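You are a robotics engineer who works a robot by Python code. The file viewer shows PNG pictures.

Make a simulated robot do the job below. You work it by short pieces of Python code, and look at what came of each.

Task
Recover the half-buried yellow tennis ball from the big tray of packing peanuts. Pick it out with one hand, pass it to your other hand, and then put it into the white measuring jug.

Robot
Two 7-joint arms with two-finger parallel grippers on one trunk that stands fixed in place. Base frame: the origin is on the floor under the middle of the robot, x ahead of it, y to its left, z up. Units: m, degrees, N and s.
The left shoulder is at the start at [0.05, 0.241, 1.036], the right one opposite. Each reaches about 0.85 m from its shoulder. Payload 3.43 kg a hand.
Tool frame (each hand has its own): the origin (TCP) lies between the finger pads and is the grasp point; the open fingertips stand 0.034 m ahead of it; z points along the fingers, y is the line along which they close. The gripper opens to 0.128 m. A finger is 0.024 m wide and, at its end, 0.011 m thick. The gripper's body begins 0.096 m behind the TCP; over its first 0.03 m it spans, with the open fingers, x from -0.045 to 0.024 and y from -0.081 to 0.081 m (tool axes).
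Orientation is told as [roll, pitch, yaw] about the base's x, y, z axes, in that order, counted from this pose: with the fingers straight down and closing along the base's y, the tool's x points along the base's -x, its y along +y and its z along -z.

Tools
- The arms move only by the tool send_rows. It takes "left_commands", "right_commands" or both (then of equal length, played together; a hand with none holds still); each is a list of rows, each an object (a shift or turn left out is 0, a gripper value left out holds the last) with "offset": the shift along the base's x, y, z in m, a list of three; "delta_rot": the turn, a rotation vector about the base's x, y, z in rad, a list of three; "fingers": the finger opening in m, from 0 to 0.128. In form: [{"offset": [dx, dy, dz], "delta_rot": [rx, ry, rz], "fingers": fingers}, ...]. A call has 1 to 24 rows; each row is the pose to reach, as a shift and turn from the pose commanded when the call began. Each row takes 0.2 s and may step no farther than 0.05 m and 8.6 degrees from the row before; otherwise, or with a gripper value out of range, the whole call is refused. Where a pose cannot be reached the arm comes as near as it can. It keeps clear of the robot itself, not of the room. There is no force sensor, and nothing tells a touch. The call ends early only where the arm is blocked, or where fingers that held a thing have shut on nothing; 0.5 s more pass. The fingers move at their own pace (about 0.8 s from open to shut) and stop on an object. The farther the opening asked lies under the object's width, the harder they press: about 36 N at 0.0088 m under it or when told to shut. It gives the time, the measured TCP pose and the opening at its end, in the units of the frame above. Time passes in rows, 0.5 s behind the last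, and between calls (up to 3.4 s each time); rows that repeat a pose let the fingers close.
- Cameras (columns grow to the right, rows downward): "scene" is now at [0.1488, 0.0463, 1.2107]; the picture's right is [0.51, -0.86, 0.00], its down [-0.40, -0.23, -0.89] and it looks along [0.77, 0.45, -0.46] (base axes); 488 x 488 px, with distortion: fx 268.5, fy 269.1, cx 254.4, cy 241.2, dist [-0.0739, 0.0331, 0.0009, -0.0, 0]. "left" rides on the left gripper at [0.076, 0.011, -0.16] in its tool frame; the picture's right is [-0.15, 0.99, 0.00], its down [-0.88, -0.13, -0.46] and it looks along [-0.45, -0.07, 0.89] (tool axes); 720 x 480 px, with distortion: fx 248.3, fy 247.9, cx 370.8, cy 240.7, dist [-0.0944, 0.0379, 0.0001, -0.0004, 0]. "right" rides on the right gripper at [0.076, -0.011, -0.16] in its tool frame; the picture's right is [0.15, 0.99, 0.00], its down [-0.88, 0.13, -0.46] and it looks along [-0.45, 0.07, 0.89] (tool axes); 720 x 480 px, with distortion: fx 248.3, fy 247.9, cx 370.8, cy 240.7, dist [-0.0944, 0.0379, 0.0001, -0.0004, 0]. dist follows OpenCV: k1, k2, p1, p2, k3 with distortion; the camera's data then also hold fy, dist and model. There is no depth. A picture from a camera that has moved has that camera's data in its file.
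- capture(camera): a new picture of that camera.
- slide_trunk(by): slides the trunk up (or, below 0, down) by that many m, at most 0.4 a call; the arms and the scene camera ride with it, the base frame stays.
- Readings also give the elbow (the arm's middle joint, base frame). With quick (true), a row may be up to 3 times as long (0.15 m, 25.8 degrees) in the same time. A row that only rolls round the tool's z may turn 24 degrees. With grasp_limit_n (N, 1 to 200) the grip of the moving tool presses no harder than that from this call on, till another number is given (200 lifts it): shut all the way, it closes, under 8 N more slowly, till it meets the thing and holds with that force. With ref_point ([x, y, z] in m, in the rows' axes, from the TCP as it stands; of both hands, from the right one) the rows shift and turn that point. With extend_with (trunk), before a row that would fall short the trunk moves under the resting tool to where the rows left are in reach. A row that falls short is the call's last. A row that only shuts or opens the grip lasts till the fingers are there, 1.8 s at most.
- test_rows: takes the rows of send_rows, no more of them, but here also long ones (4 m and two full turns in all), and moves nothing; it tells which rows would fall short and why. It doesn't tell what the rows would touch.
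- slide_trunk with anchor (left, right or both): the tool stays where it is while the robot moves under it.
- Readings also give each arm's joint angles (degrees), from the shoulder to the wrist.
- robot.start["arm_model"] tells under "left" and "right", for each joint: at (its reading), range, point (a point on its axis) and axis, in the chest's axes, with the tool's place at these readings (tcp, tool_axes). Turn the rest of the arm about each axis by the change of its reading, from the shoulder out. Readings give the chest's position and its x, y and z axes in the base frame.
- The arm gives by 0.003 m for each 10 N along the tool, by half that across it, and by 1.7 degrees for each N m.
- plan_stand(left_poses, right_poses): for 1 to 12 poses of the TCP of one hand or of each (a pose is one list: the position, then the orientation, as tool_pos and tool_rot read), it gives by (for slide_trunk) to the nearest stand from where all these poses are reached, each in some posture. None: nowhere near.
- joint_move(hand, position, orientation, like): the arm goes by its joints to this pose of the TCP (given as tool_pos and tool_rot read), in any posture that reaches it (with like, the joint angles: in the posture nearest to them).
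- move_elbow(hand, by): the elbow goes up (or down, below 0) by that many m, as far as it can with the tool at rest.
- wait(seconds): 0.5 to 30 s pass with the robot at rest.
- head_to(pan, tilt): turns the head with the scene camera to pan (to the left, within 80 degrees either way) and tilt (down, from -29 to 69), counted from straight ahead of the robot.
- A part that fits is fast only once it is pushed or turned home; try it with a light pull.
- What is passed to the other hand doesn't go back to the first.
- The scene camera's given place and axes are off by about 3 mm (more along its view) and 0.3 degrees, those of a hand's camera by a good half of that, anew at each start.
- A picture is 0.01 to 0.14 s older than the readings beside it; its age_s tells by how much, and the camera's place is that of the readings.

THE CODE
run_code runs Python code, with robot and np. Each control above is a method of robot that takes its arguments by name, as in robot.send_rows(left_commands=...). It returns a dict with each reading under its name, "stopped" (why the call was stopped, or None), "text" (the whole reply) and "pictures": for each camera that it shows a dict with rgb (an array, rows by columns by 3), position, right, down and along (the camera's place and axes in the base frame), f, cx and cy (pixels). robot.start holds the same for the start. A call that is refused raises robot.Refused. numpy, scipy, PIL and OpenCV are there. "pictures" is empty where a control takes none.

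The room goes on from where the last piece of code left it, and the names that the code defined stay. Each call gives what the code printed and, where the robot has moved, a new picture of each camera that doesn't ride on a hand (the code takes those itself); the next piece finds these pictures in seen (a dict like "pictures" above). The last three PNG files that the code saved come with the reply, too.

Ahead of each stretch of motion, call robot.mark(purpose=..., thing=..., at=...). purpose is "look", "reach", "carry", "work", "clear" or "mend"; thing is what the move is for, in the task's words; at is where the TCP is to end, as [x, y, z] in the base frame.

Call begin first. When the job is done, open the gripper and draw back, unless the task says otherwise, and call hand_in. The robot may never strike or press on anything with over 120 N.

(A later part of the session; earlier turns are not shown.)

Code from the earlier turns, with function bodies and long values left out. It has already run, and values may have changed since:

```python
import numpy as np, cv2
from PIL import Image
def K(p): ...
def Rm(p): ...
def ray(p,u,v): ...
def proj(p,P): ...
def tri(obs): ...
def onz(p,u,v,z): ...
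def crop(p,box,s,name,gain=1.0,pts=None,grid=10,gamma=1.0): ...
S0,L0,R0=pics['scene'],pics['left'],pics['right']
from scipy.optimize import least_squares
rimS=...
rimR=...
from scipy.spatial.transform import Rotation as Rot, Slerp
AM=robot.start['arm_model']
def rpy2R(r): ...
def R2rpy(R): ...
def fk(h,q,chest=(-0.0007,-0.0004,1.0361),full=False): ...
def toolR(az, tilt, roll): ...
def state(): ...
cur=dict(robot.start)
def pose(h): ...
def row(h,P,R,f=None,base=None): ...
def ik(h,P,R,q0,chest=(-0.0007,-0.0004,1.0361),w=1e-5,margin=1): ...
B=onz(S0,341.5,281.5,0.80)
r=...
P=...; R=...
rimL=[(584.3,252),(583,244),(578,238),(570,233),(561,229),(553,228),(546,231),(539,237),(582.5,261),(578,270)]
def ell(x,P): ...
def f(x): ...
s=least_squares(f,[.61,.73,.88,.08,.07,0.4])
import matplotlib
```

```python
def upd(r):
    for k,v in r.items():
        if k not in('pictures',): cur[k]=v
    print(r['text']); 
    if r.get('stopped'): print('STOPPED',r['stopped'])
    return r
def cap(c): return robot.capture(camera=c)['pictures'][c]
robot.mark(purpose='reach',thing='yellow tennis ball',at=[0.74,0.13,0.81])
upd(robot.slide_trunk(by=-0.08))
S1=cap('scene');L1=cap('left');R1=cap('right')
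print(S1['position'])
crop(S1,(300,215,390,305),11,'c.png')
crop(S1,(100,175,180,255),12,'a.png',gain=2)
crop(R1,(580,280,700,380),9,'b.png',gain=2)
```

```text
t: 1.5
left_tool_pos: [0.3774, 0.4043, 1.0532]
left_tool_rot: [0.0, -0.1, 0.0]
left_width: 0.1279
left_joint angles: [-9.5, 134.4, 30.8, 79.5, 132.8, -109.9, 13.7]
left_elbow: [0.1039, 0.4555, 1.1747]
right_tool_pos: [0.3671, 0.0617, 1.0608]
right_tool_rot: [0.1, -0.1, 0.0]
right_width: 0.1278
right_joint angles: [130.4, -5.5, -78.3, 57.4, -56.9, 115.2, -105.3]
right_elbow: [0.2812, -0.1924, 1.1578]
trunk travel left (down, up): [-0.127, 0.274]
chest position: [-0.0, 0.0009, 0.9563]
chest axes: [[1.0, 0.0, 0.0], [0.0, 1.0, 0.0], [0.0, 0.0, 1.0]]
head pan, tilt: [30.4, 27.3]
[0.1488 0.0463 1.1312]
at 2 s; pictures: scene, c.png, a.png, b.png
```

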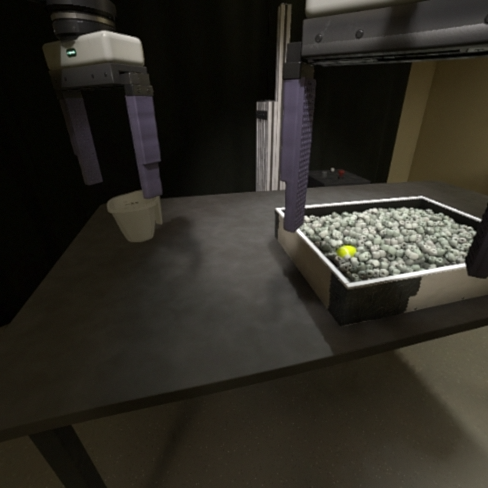

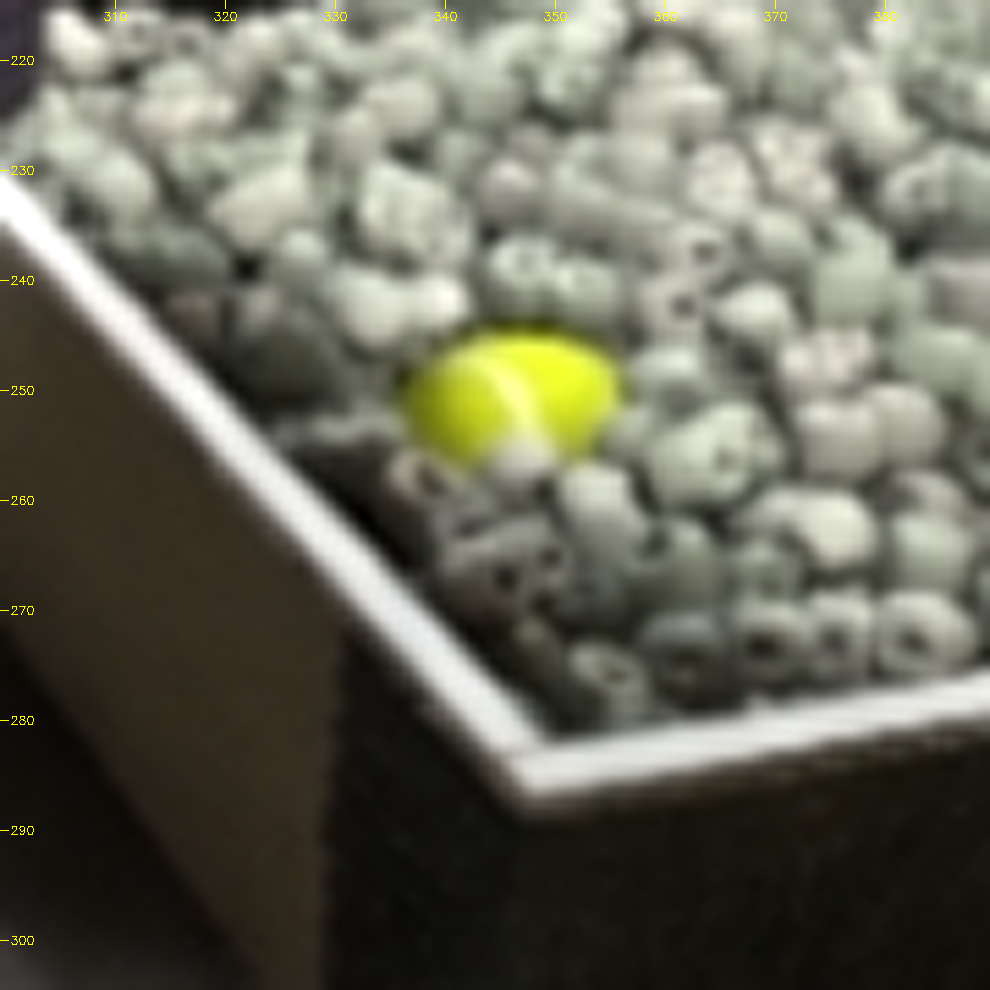

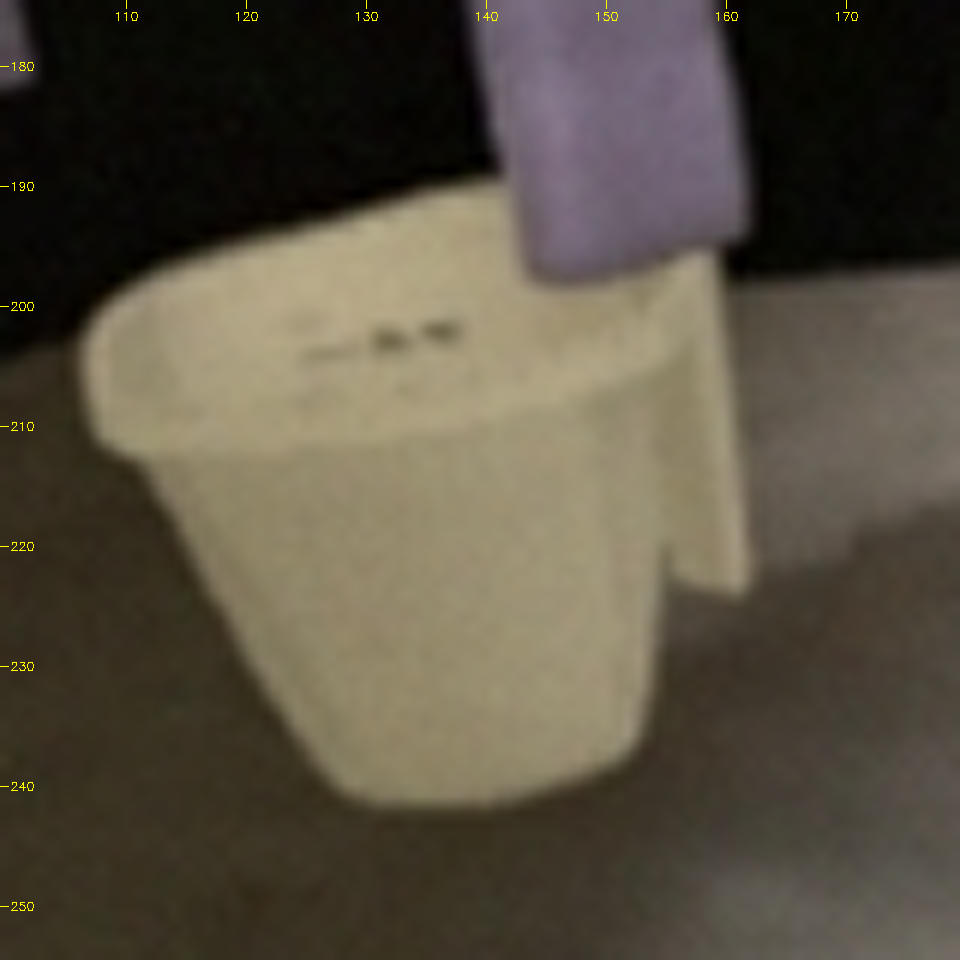

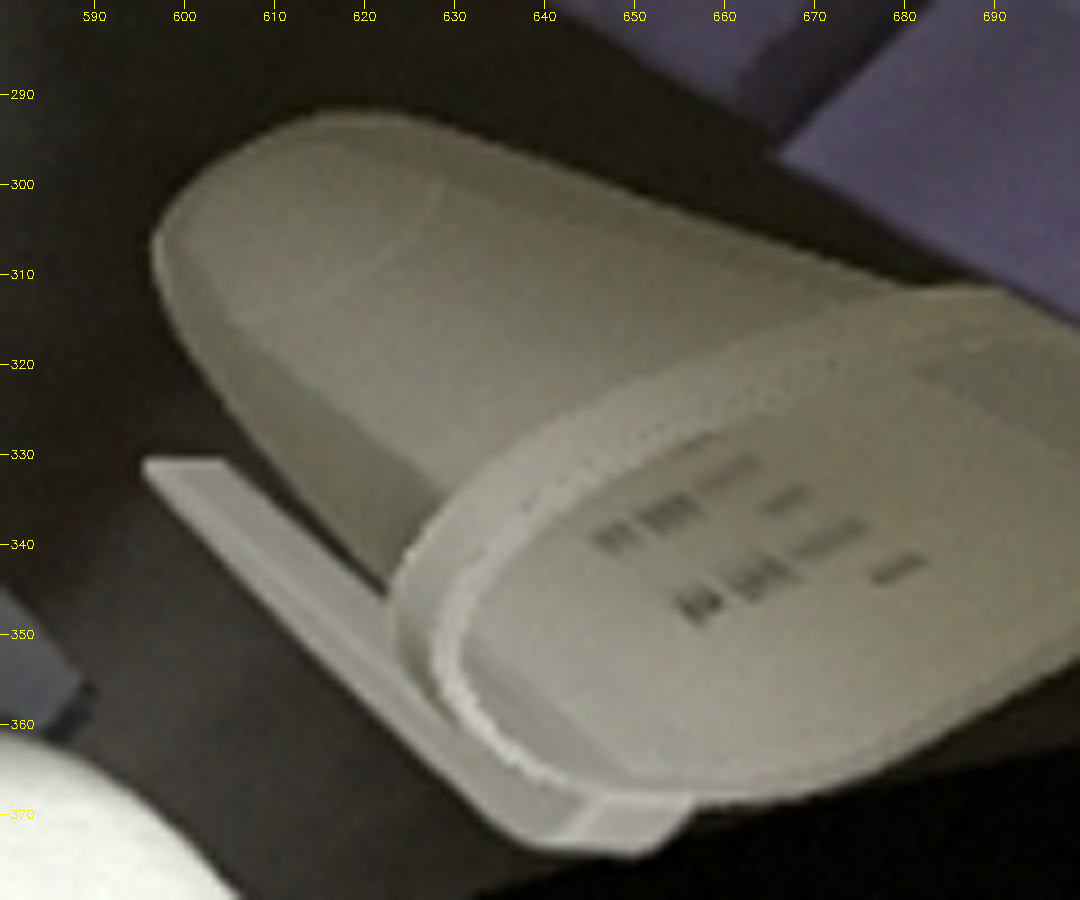

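```python
e0=[(332,279),(333.3,276),(335.5,273.7),(338,272.3),(341.5,271.8),(345,272.3),(348,273.8),(350,276)]
e1=[(336.3,251),(338,248.3),(340.5,246.2),(343.5,245),(347,244.6),(350.5,245.1),(353.5,246.7),(355.5,249)]
def fitsph(obs,x0,r=None):
    rs=[ray(p,*q) for p,L in obs for q in L]
    def f(x): return [np.linalg.norm(np.cross(x[:3]-o,d))-(x[3] if r is None else r) for o,d in rs]
    s=least_squares(f,x0,x_scale=.01,xtol=1e-12,ftol=1e-12,gtol=1e-14);return s.x,np.abs(s.fun).max()
print(fitsph([(S0,e0),(S1,e1)],[.75,.138,.8,.025]))
print(tri([(S0,333.5,287),(S1,338.5,258)]),tri([(S0,355.7,269.5),(S1,361.5,242)]),tri([(S0,339.5,296.5),(S1,345.5,266.8)]),tri([(S0,348.5,306.5),(S1,355.2,275.7)]))
print('corner',tri([(S0,341.5,319.5),(S1,348.3,284.6)]))
```

```text
(array([0.7463, 0.1367, 0.8044, 0.0256]), np.float64(0.0005965387015756246))
(array([0.6823, 0.1431, 0.827 ]), [8.284551919715278e-05, 8.284551919721809e-05]) (array([0.7743, 0.112 , 0.834 ]), [0.00017302186970793914, 0.00017302186970802875]) (array([0.6568, 0.1215, 0.8251]), [0.0004203443028625238, 0.0004203443028625446]) (array([0.6306, 0.0957, 0.8269]), [0.00010640064162814837, 0.00010640064162814218])
corner (array([0.5506, 0.0951, 0.8563]), [0.00032047302426236983, 0.00032047302426232603])
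at 2 s; pictures: none, as the robot has not moved
```

```python
def ease(n,k=3):
    v=np.minimum(np.minimum(np.arange(1,n+1),np.arange(n,0,-1))/k,1);return np.cumsum(v)/v.sum()
def seg(h,P,R,f=None,n=None,vmax=0.035,wmax=8.0,k=3,pivot=0.0,lift=None):
    P0,Ra=pose(h);f0=cur[h+'_width'];P=np.array(P,float)
    rv=Rot.from_matrix(R@Ra.T).as_rotvec()
    if n is None: n=int(np.ceil(max(np.linalg.norm(P-P0)/vmax,np.degrees(np.linalg.norm(rv))/wmax,1)))+k-1
    out=[]
    for s in ease(n,k):
        Rs=Rot.from_rotvec(rv*s).as_matrix()@Ra
        Ps=(1-s)*(P0-pivot*Ra[:,2])+s*(P-pivot*R[:,2])+pivot*Rs[:,2]
        if lift is not None: Ps=Ps+np.array(lift)*4*s*(1-s)
        out.append(row(h,Ps,Rs,None if f is None else min(0.128,f0+(f-f0)*s)))
    return out
Rg=toolR(28.3,55,180);Ppre=np.array([0.675,0.097,0.895])
rows=seg('right',Ppre,Rg,f=0.08,pivot=0.1,lift=[0,0,0.01])
print(len(rows));print(np.array([r['offset'] for r in rows])[::3]+pose('right')[0])
t=robot.test_rows(right_commands=rows)['text'];print(t)
if t.startswith('every'):
    robot.mark(purpose='reach',thing='yellow tennis ball',at=Ppre.tolist())
    upd(robot.send_rows(right_commands=rows))
    R2=cap('right');S2=cap('scene');L2=cap('left')
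    crop(R2,(0,0,720,480),2,'a.png',grid=50);crop(S2,(0,0,488,488),2,'b.png',grid=50)
```

```text
22
[[0.3706 0.0637 1.058 ]
 [0.4012 0.0801 1.0365]
 [0.4421 0.097  1.0137]
 [0.4888 0.1097 0.9916]
 [0.5396 0.116  0.9689]
 [0.5918 0.1148 0.9443]
 [0.6429 0.1062 0.9162]
 [0.675  0.097  0.895 ]]
every row is in reach
t: 6.6
left_tool_pos: [0.3775, 0.4043, 1.0527]
left_tool_rot: [0.0, -0.1, 0.0]
left_width: 0.1279
left_joint angles: [-9.5, 134.5, 30.8, 79.4, 132.8, -110.0, 13.6]
left_elbow: [0.1051, 0.4521, 1.1745]
right_tool_pos: [0.6762, 0.0969, 0.8926]
right_tool_rot: [0.0, 55.1, -151.6]
right_width: 0.079
right_joint angles: [121.2, -0.9, -125.9, 70.1, -93.2, 28.3, 58.4]
right_elbow: [0.321, -0.2186, 1.1059]
right joints allow a turn about the tool's z of: [120.0, -230.0]
trunk travel left (down, up): [-0.127, 0.274]
chest position: [0.0002, -0.0012, 0.9541]
chest axes: [[1.0, 0.0, 0.0], [0.0, 1.0, -0.0001], [0.0, 0.0001, 1.0]]
head pan, tilt: [30.4, 27.3]
at 7 s; pictures: scene, a.png, b.png
```

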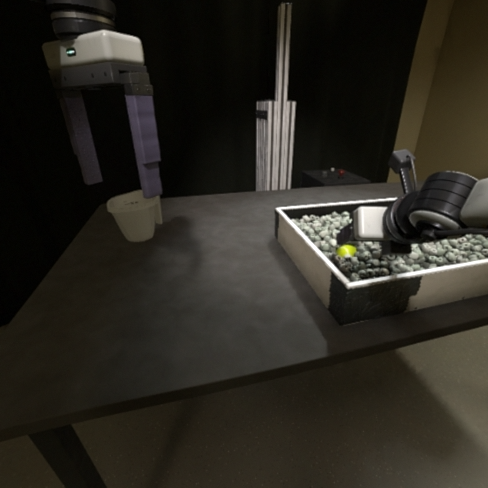

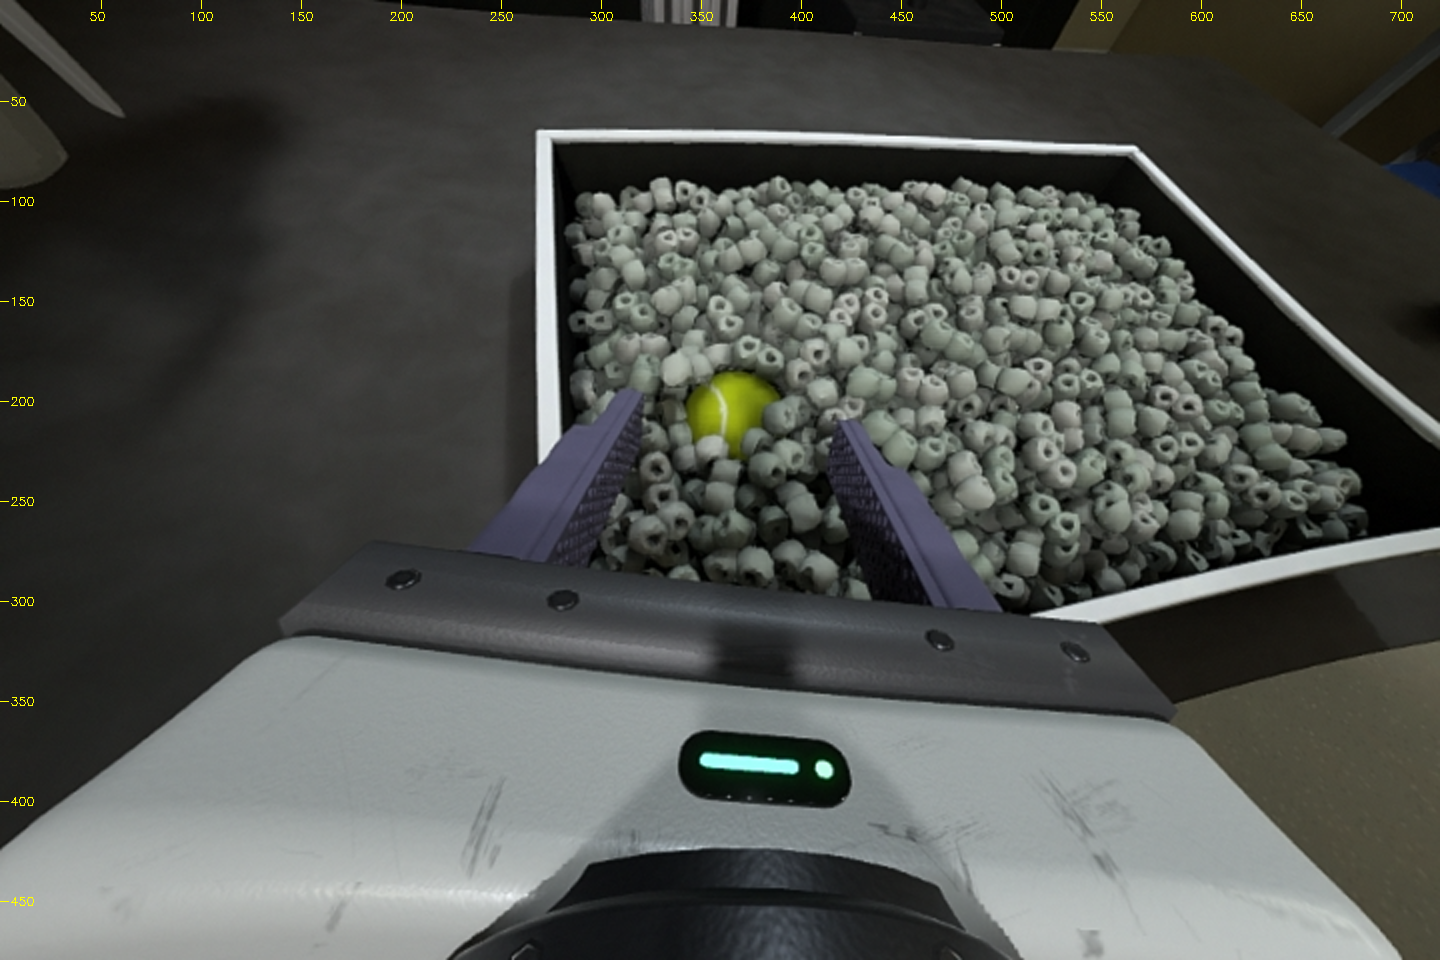

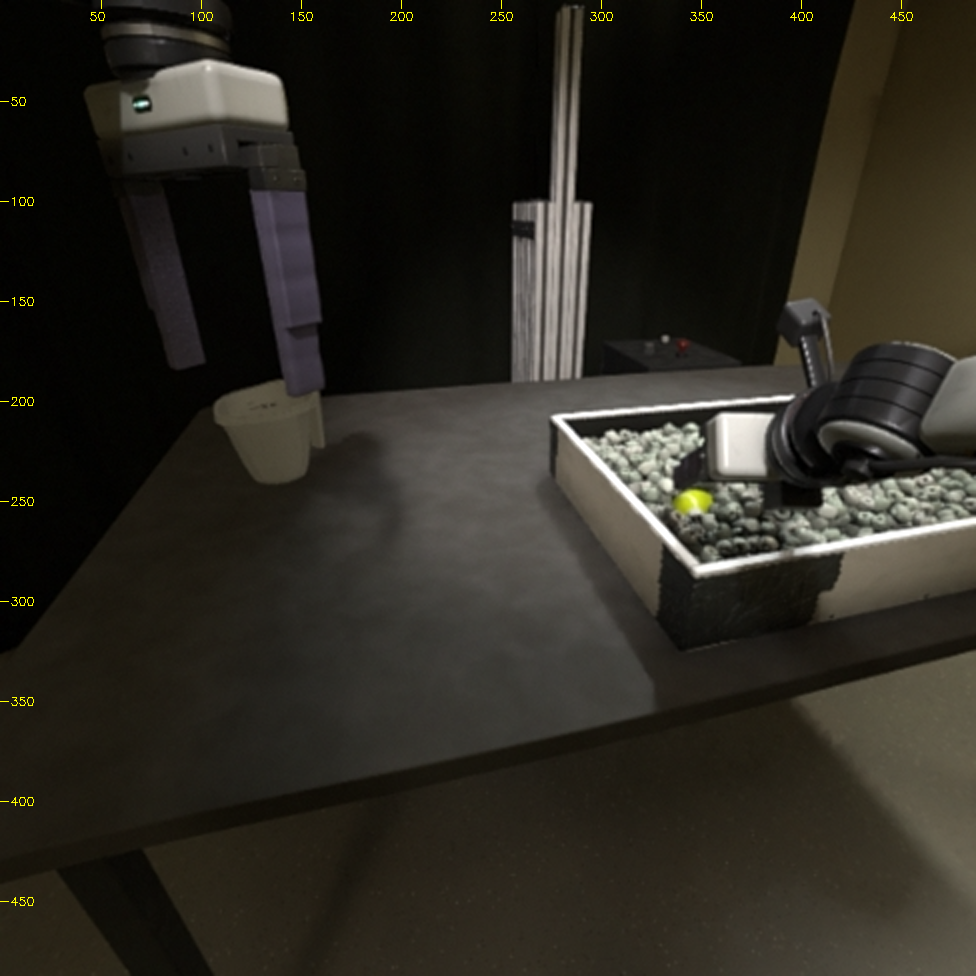

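```python
crop(R2,(315,160,425,260),10,'a.png')
crop(S2,(320,190,450,300),8,'b.png',gamma=0.55)
crop(L2,(0,0,720,480),2,'c.png',grid=50,gamma=0.7)
print(S2['position'],R2['position'],R2['age_s'])
```

```text
[0.1488 0.0464 1.1301] [0.592  0.0658 1.047 ] 0.028
at 7 s; pictures: a.png, b.png, c.png
```

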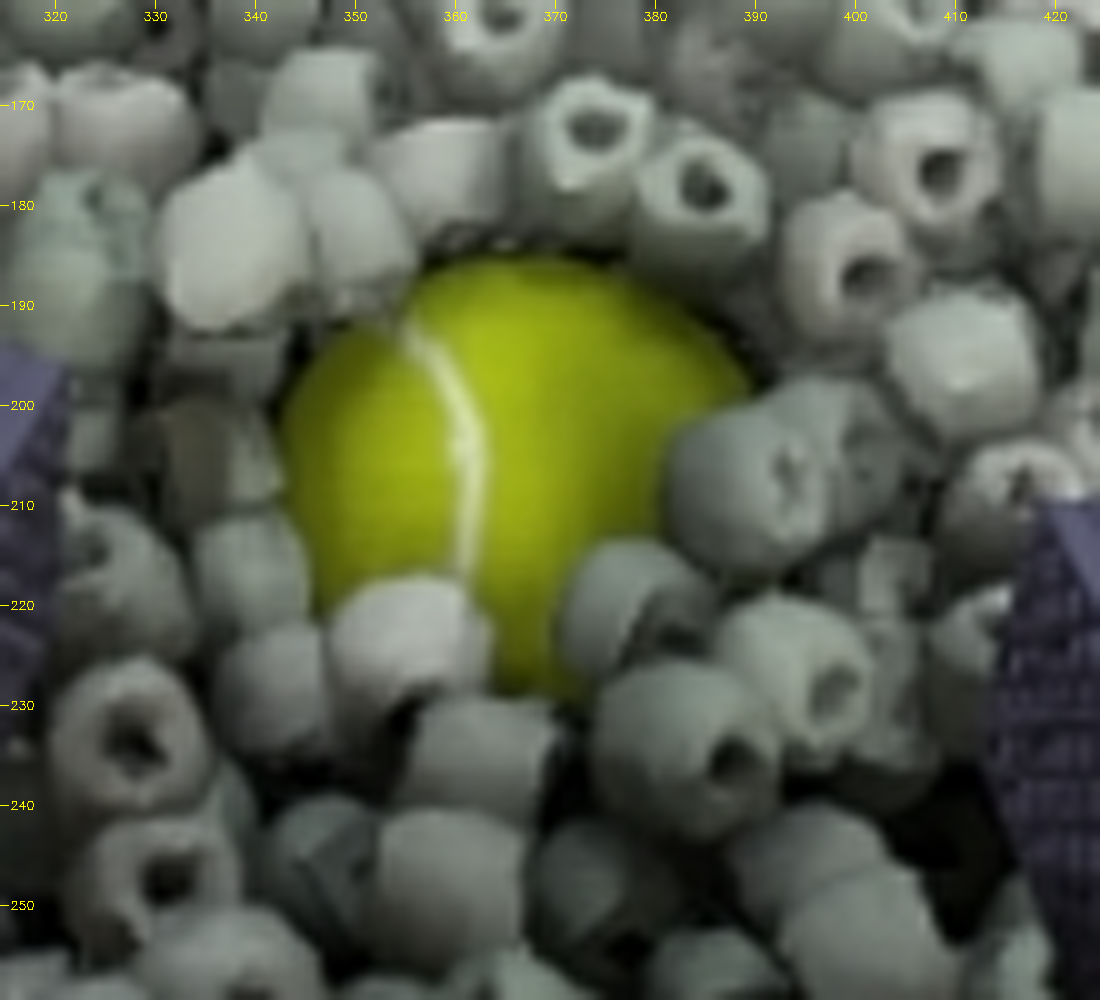

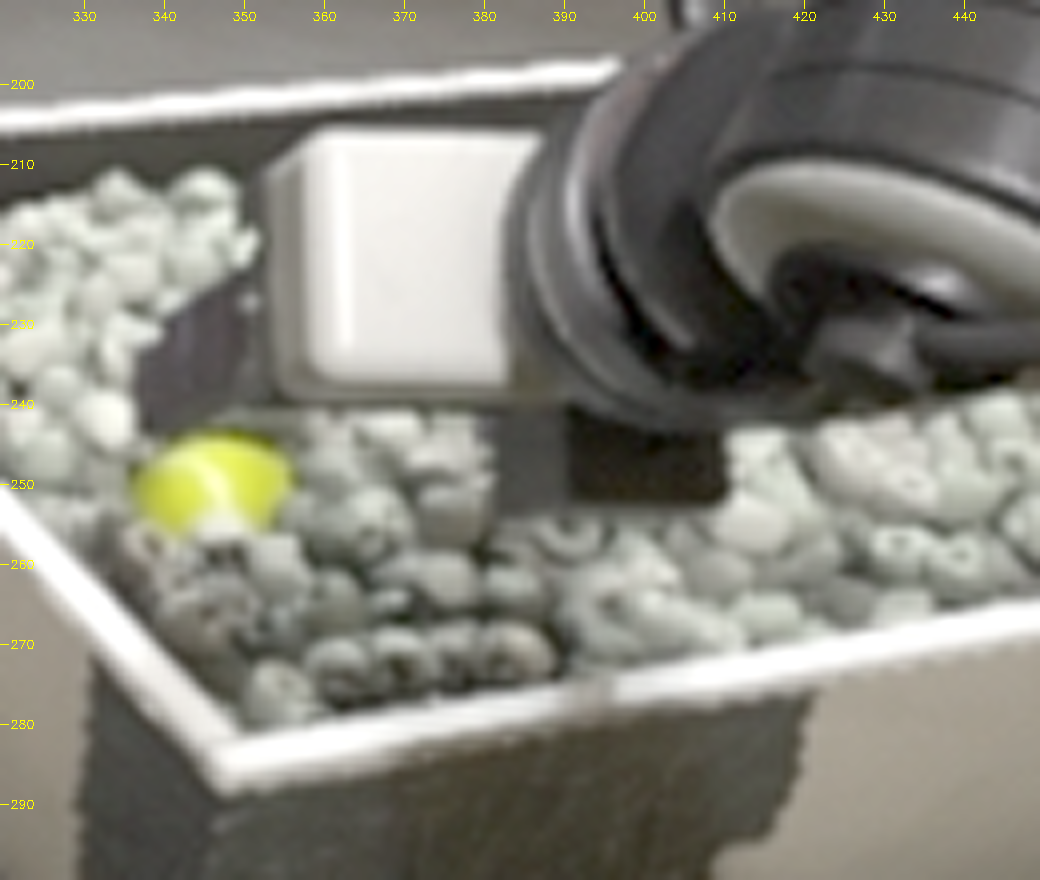

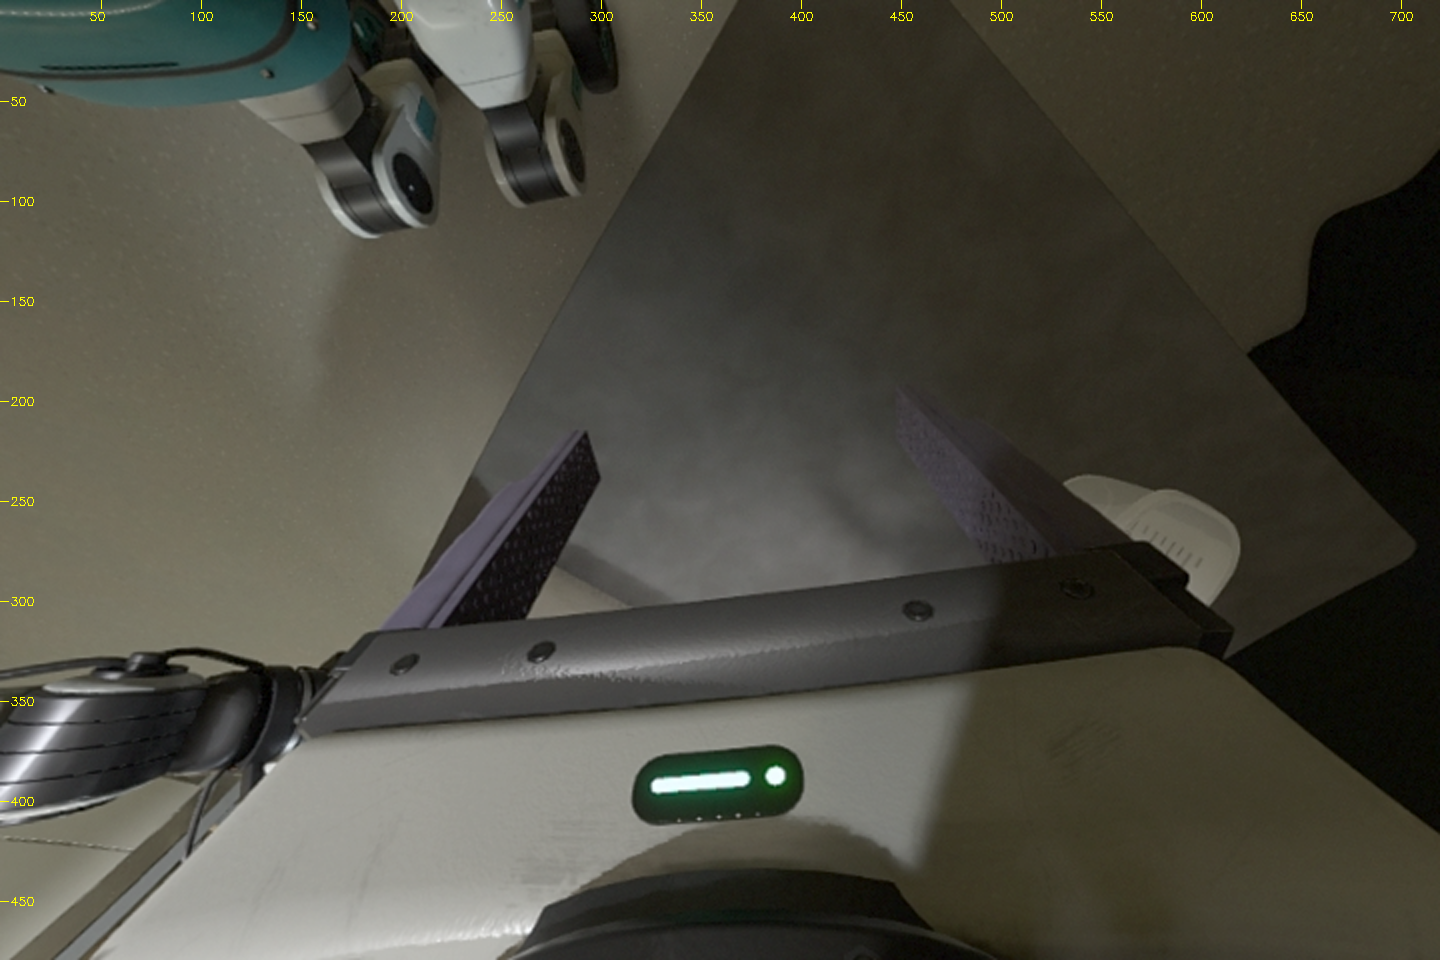

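```python
e2=[(358,186.7),(362,185.3),(368,185),(375,186.2),(382,189.8),(387,194.7),(389.8,199),(342.3,202),(345,197),(349,193.3)]
print(fitsph([(S0,e0),(S1,e1),(R2,e2)],[.75,.138,.8,.025]))
print(fitsph([(S0,e0),(R2,e2)],[.75,.138,.8,.025]))
print(fitsph([(S1,e1),(R2,e2)],[.75,.138,.8,.025]))
for r_ in (0.028,0.03,0.032,0.0335): print(r_,fitsph([(R2,e2)],[.75,.138,.8],r_),fitsph([(S0,e0[2:6]),(S1,e1[2:6]),(R2,e2)],[.75,.138,.8],r_))
print('pn',tri([(S0,333.5,287),(S1,338.5,258),(R2,327.7,233.3)]))
print('pn',tri([(S0,355.7,269.5),(S1,361.5,242),(R2,401,187)]))
print('pn',tri([(S1,365.5,255.7),(R2,388,235.5)]))
print('left corner',tri([(S0,276.5,233),(R2,272,67)]))
print('far corner',tri([(S0,415.5,217.7),(R2,566,75)]))
for uv in [(272,67),(274,225),(520,309),(620,290),(715,270)]: print(uv,onz(R2,*uv,0.84))
```

```text
(array([0.7523, 0.138 , 0.7949, 0.0307]), np.float64(0.004885942984170406))
(array([0.7525, 0.1384, 0.7935, 0.0314]), np.float64(0.005752520763215439))
(array([0.7524, 0.1386, 0.7927, 0.0324]), np.float64(0.0044008436878575224))
0.028 (array([0.7325, 0.1311, 0.825 ]), np.float64(0.000760507375080606)) (array([0.7548, 0.1419, 0.7961]), np.float64(0.0035245294167437005))
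0.03 (array([0.7426, 0.1358, 0.8092]), np.float64(0.0008148293312749376)) (array([0.7541, 0.141 , 0.794 ]), np.float64(0.0033231384106636))
0.032 (array([0.7526, 0.1404, 0.7933]), np.float64(0.0008691512872141538)) (array([0.7531, 0.1399, 0.7922]), np.float64(0.003094521713580139))
0.0335 (array([0.7602, 0.1439, 0.7814]), np.float64(0.0009098927539122129)) (array([0.7523, 0.1391, 0.791 ]), np.float64(0.002917207002642537))
pn (array([0.6845, 0.1447, 0.8261]), [0.001279659126013202, 0.0013082772384276633, 0.0025681421582168383])
pn (array([0.7796, 0.114 , 0.8316]), [0.0014474052235543575, 0.001582080286837369, 0.0029537433637921834])
pn (array([0.7175, 0.0939, 0.8305]), [0.0022433943580544013, 0.0022433943580544386])
left corner (array([0.8442, 0.3738, 0.8459]), [0.0007459858577776032, 0.0007459858577775453])
far corner (array([ 1.3904, -0.019 ,  0.79  ]), [0.001463037397773612, 0.0014630373977737587])
(272, 67) [0.8527 0.3842 0.84  ]
(274, 225) [0.656 0.188 0.84 ]
(520, 309) [ 0.7212 -0.0454  0.84  ]
(620, 290) [ 0.8064 -0.137   0.84  ]
(715, 270) [ 0.9019 -0.2295  0.84  ]
at 7 s; pictures: none, as the robot has not moved
```

```python
def boxpts(xr,yr,zr,n=25):
    out=[]
    import itertools
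    rs=[xr,yr,zr]
    for ax in range(3):
        o=[i for i in range(3) if i!=ax]
        for a,b in itertools.product(rs[o[0]],rs[o[1]]):
            for t in np.linspace(*rs[ax],n):
                p=np.zeros(3);p[ax]=t;p[o[0]]=a;p[o[1]]=b;out.append(p)
    return np.array(out)
bp=boxpts((-.045,.024),(-.081,.081),(-.126,-.096))
def fing(w): return np.r_[boxpts((-.012,.012),(w/2,w/2+.011),(-.096,.034)),boxpts((-.012,.012),(-w/2-.011,-w/2),(-.096,.034))]
P,R=pose('right');crop(S2,(320,160,450,280),8,'b.png',gamma=0.5,pts=proj(S2,np.r_[bp,fing(.079)]@R.T+P))
P,R=pose('left');crop(S2,(20,0,180,210),5,'a.png',gamma=0.5,pts=proj(S2,np.r_[bp,fing(.128)]@R.T+P))
crop(R1,(540,200,720,480),4,'c.png',gamma=0.6,pts=proj(R1,np.r_[bp,fing(.128)]@R.T+P),grid=20)
```

```text
at 7 s; pictures: b.png, a.png, c.png
```

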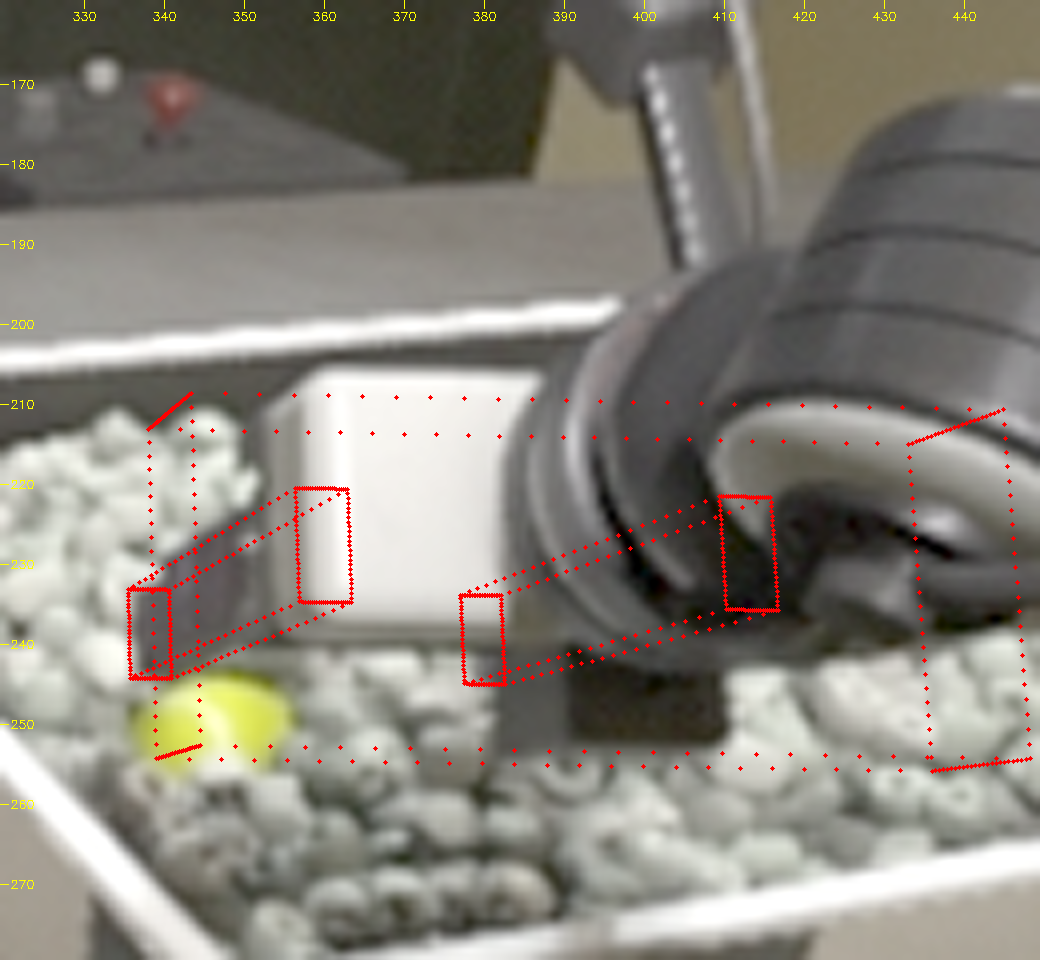

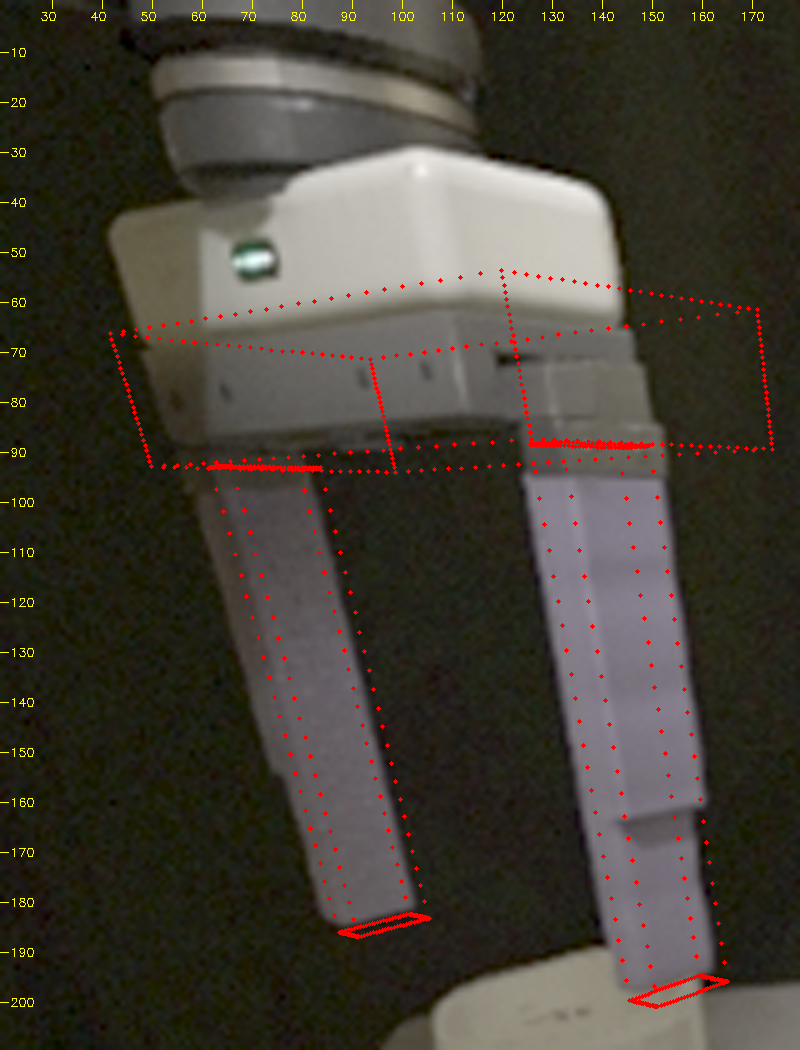

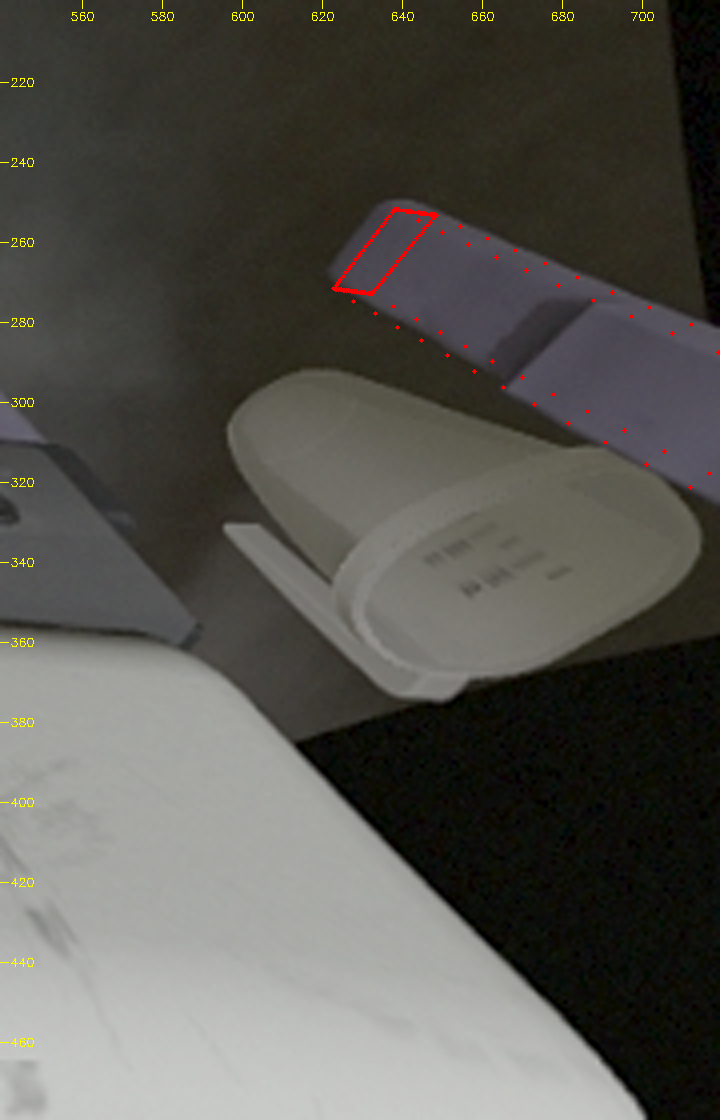

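```python
# local alignment of scene views to the hand view + seam match
def hit(o,d,c,r):
    b=d@(c-o);q=r*r-(np.linalg.norm(c-o)**2-b*b);return o+d*(b-np.sqrt(max(q,0)))
seam=[(355.5,192.5),(359,196),(361.5,203),(361.5,211),(360.5,216)]
def outline(p,c,r,n=40):
    o=np.array(p['position']);d=c-o;D=np.linalg.norm(d);d/=D;u=np.cross(d,[0,0.1,1]);u/=np.linalg.norm(u);v=np.cross(d,u)
    a=np.arcsin(r/D);t=np.linspace(0,2*np.pi,n,endpoint=False)
    return proj(p,o+np.cos(a)*d+np.sin(a)*(np.outer(np.cos(t),u)+np.outer(np.sin(t),v)))
ims=[]
pn=np.array([[0.6845,0.1447,0.8261],[0.7796,0.114,0.8316],[0.7175,0.0939,0.8305]])
pn=np.array([onz(R2,*q,z) for q,z in zip([(327.7,233.3),(401,187),(388,235.5)],pn[:,2])])
for r_ in (0.029,0.0305,0.032):
    c=fitsph([(R2,e2)],[.75,.138,.8],r_)[0]
    sp=np.array([hit(*ray(R2,*q),c,r_) for q in seam]);col=[]
    for S,box in((S0,(322,262,368,300)),(S1,(326,234,372,272))):
        crop(S,box,11,'t.png',pts=np.r_[proj(S,np.r_[sp,pn]),outline(S,c,r_)],gamma=0.8);col.append(np.array(Image.open('t.png')))
    ims.append(np.vstack(col));print(r_,c)
import os;os.remove('t.png')
Image.fromarray(np.hstack(ims)).save('a.png')
```

```text
0.029 [0.7376 0.1334 0.8171]
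0.0305 [0.7451 0.1369 0.8052]
0.032 [0.7526 0.1404 0.7933]
at 7 s; pictures: a.png
```

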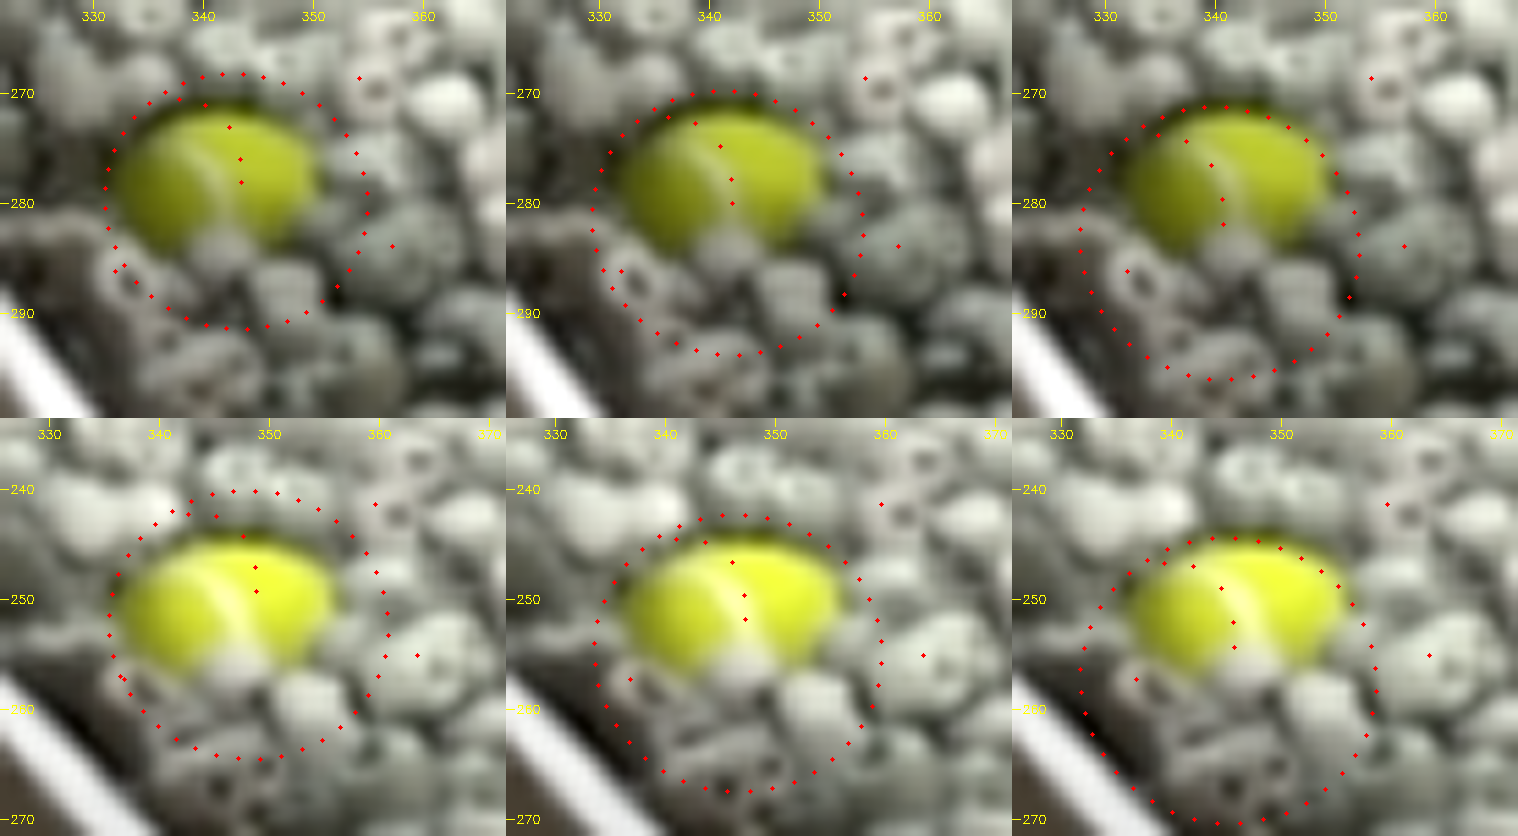

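```python
P,R=pose('right');crop(R2,(290,180,450,270),8,'a.png',gamma=0.8,pts=proj(R2,fing(.079)@R.T+P))
B=np.array([0.752,0.140,0.794])
body=np.r_[boxpts((-.024,.024),(-.066,.066),(-.16,-.10),40),boxpts((-.045,-.024),(-.016,.016),(-.14,-.10)),boxpts((-.013,.013),(-.057,.057),(-.10,-.01))]
c0=np.array([0.569,0.097]);walls=[(c0,np.array([0.853,0.382])),(c0,np.array([0.83,-0.165]))]
def clear(P,R,top=0.844):
    X=body@R.T+P;out=[]
    for a,b in walls:
        d=(b-a)/np.linalg.norm(b-a);t=np.clip((X[:,:2]-a)@d,0,1);h=np.maximum(np.linalg.norm(X[:,:2]-a-np.outer(t,d),axis=1)-0.006,0)
        out.append(np.min(np.hypot(h,np.maximum(X[:,2]-top,0))))
    return np.array(out)
sh=np.array(cur['chest position'])+[0.05,-0.2411,0]
for az in (28.5,33,36,39):
  for tilt in (51,52,53,54):
    R=toolR(az,tilt,180);P=B-0.019*R[:,2]+0.002*R[:,0]
    print(az,tilt,P,np.linalg.norm(P-.236*R[:,2]-sh).round(4),np.min([clear(P-s*R[:,2],R) for s in np.linspace(0,.08,9)],axis=0),robot.test_rows(right_commands=[row('right',P-.07*R[:,2],R),row('right',P,R)])['text'][:90])
```

```text
28.5 51 [0.7401 0.1336 0.8075] 0.6023 [0.0078 0.0159] every row is in reach
28.5 52 [0.7399 0.1334 0.8073] 0.5995 [0.0059 0.0133] every row is in reach
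28.5 53 [0.7397 0.1333 0.807 ] 0.5967 [0.004  0.0107] every row is in reach
28.5 54 [0.7395 0.1332 0.8068] 0.5941 [0.0021 0.008 ] every row is in reach
33 51 [0.7407 0.1326 0.8075] 0.603 [0.0101 0.0149] every row is in reach
33 52 [0.7405 0.1325 0.8073] 0.6003 [0.0086 0.0123] every row is in reach
33 53 [0.7403 0.1324 0.807 ] 0.5976 [0.0073 0.0097] every row is in reach
33 54 [0.7401 0.1323 0.8068] 0.5949 [0.0062 0.007 ] every row is in reach
36 51 [0.7411 0.1321 0.8075] 0.6044 [0.0137 0.0146] every row is in reach
36 52 [0.7409 0.1319 0.8073] 0.6017 [0.0126 0.012 ] every row is in reach
36 53 [0.7407 0.1318 0.807 ] 0.599 [0.0117 0.0093] every row is in reach
36 54 [0.7405 0.1317 0.8068] 0.5964 [0.011  0.0067] every row is in reach
39 51 [0.7415 0.1315 0.8075] 0.6066 [0.0181 0.0145] every row is in reach
39 52 [0.7413 0.1314 0.8073] 0.6038 [0.0173 0.0119] every row is in reach
39 53 [0.7411 0.1312 0.807 ] 0.6012 [0.0166 0.0092] every row is in reach
39 54 [0.741  0.1311 0.8068] 0.5986 [0.0162 0.0066] every row is in reach
at 7 s; pictures: scene, a.png
```

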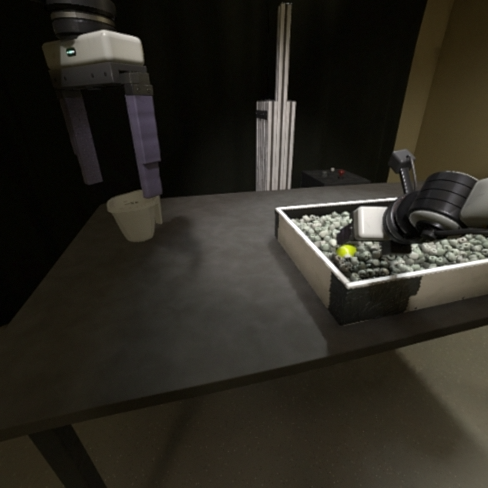

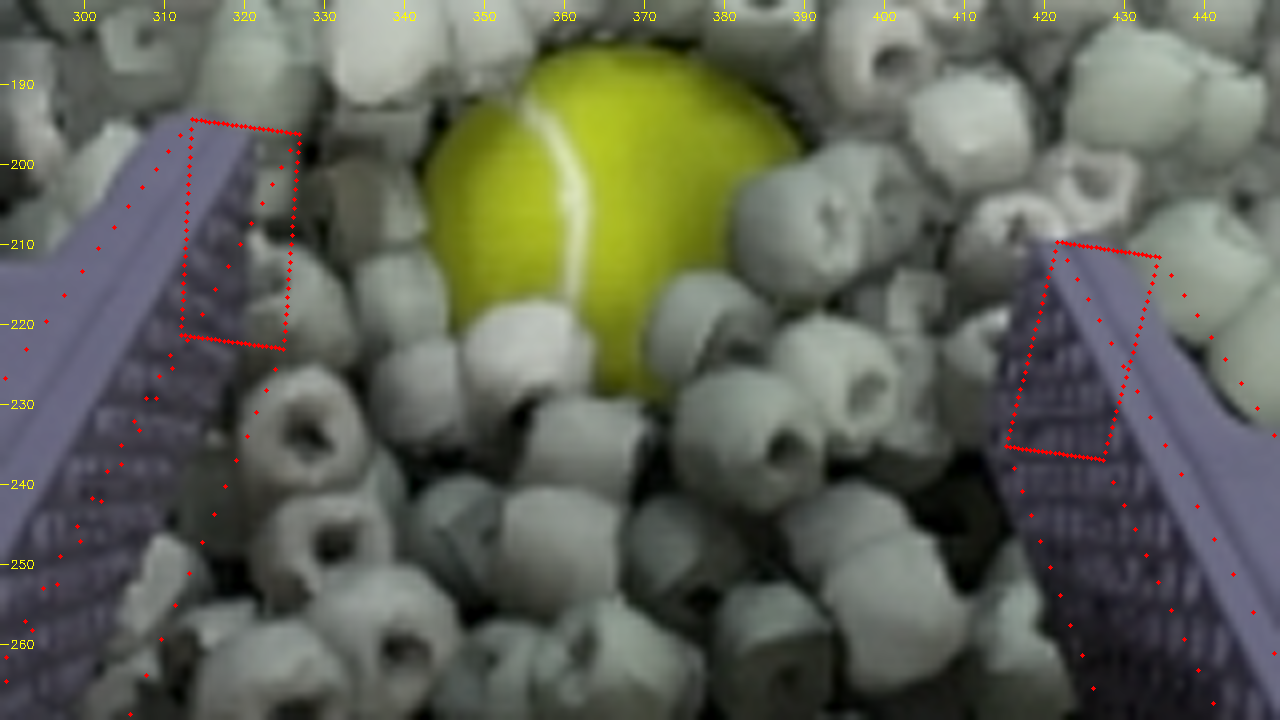

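```python
def fixR(p):
    q=dict(p);q['position']=np.array(p['position'])+0.0033*np.array(p['right'])+0.0007*np.array(p['down']);return q
B=np.array([0.754,0.1365,0.794])
Rg=toolR(36,52,180);Pg=B-0.019*Rg[:,2]+0.002*Rg[:,0]
P0,Ra=pose('right');rv=Rot.from_matrix(Rg@Ra.T).as_rotvec()
d=P0-Pg;s0=-d@Rg[:,2];lat=d+s0*Rg[:,2];print(s0,lat)
rows=[]
for s,w in zip([s0-.002,s0-.007,s0-.015,s0-.025,0.072,0.062,0.055],[.15,.45,.75,.93,1,1,1]):
    rows.append(row('right',Pg-s*Rg[:,2]+(1-w)*lat,Rot.from_rotvec(rv*w).as_matrix()@Ra,0.076))
t=robot.test_rows(right_commands=rows)['text'];print(t)
if t.startswith('every'):
    robot.mark(purpose='reach',thing='yellow tennis ball',at=Pg.tolist())
    upd(robot.send_rows(right_commands=rows))
    R3=fixR(cap('right'));P,R=pose('right')
    crop(R3,(270,130,470,300),6,'a.png',gamma=0.8,pts=np.r_[outline(R3,B,.032),proj(R3,fing(cur['right_width'])@R.T+P)[::3]])
```

```text
0.10964478932430309 [0.0032 0.0193 0.0178]
every row is in reach
t: 8.5
left_tool_pos: [0.3774, 0.4043, 1.0527]
left_tool_rot: [0.0, -0.1, 0.0]
left_width: 0.1279
left_joint angles: [-9.5, 134.5, 30.8, 79.4, 132.8, -110.0, 13.6]
left_elbow: [0.1051, 0.4521, 1.1745]
right_tool_pos: [0.7067, 0.1032, 0.8406]
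right_tool_rot: [-0.1, 52.1, -144.1]
right_width: 0.076
right_joint angles: [107.2, -0.9, -117.9, 55.5, -80.8, 28.6, 27.0]
right_elbow: [0.3493, -0.2191, 1.038]
right joints allow a turn about the tool's z of: [170.0, -200.0]
trunk travel left (down, up): [-0.127, 0.274]
chest position: [0.0002, -0.0013, 0.9541]
chest axes: [[1.0, 0.0, 0.0], [0.0, 1.0, 0.0], [0.0, 0.0, 1.0]]
head pan, tilt: [30.4, 27.3]
at 8 s; pictures: scene, a.png
```

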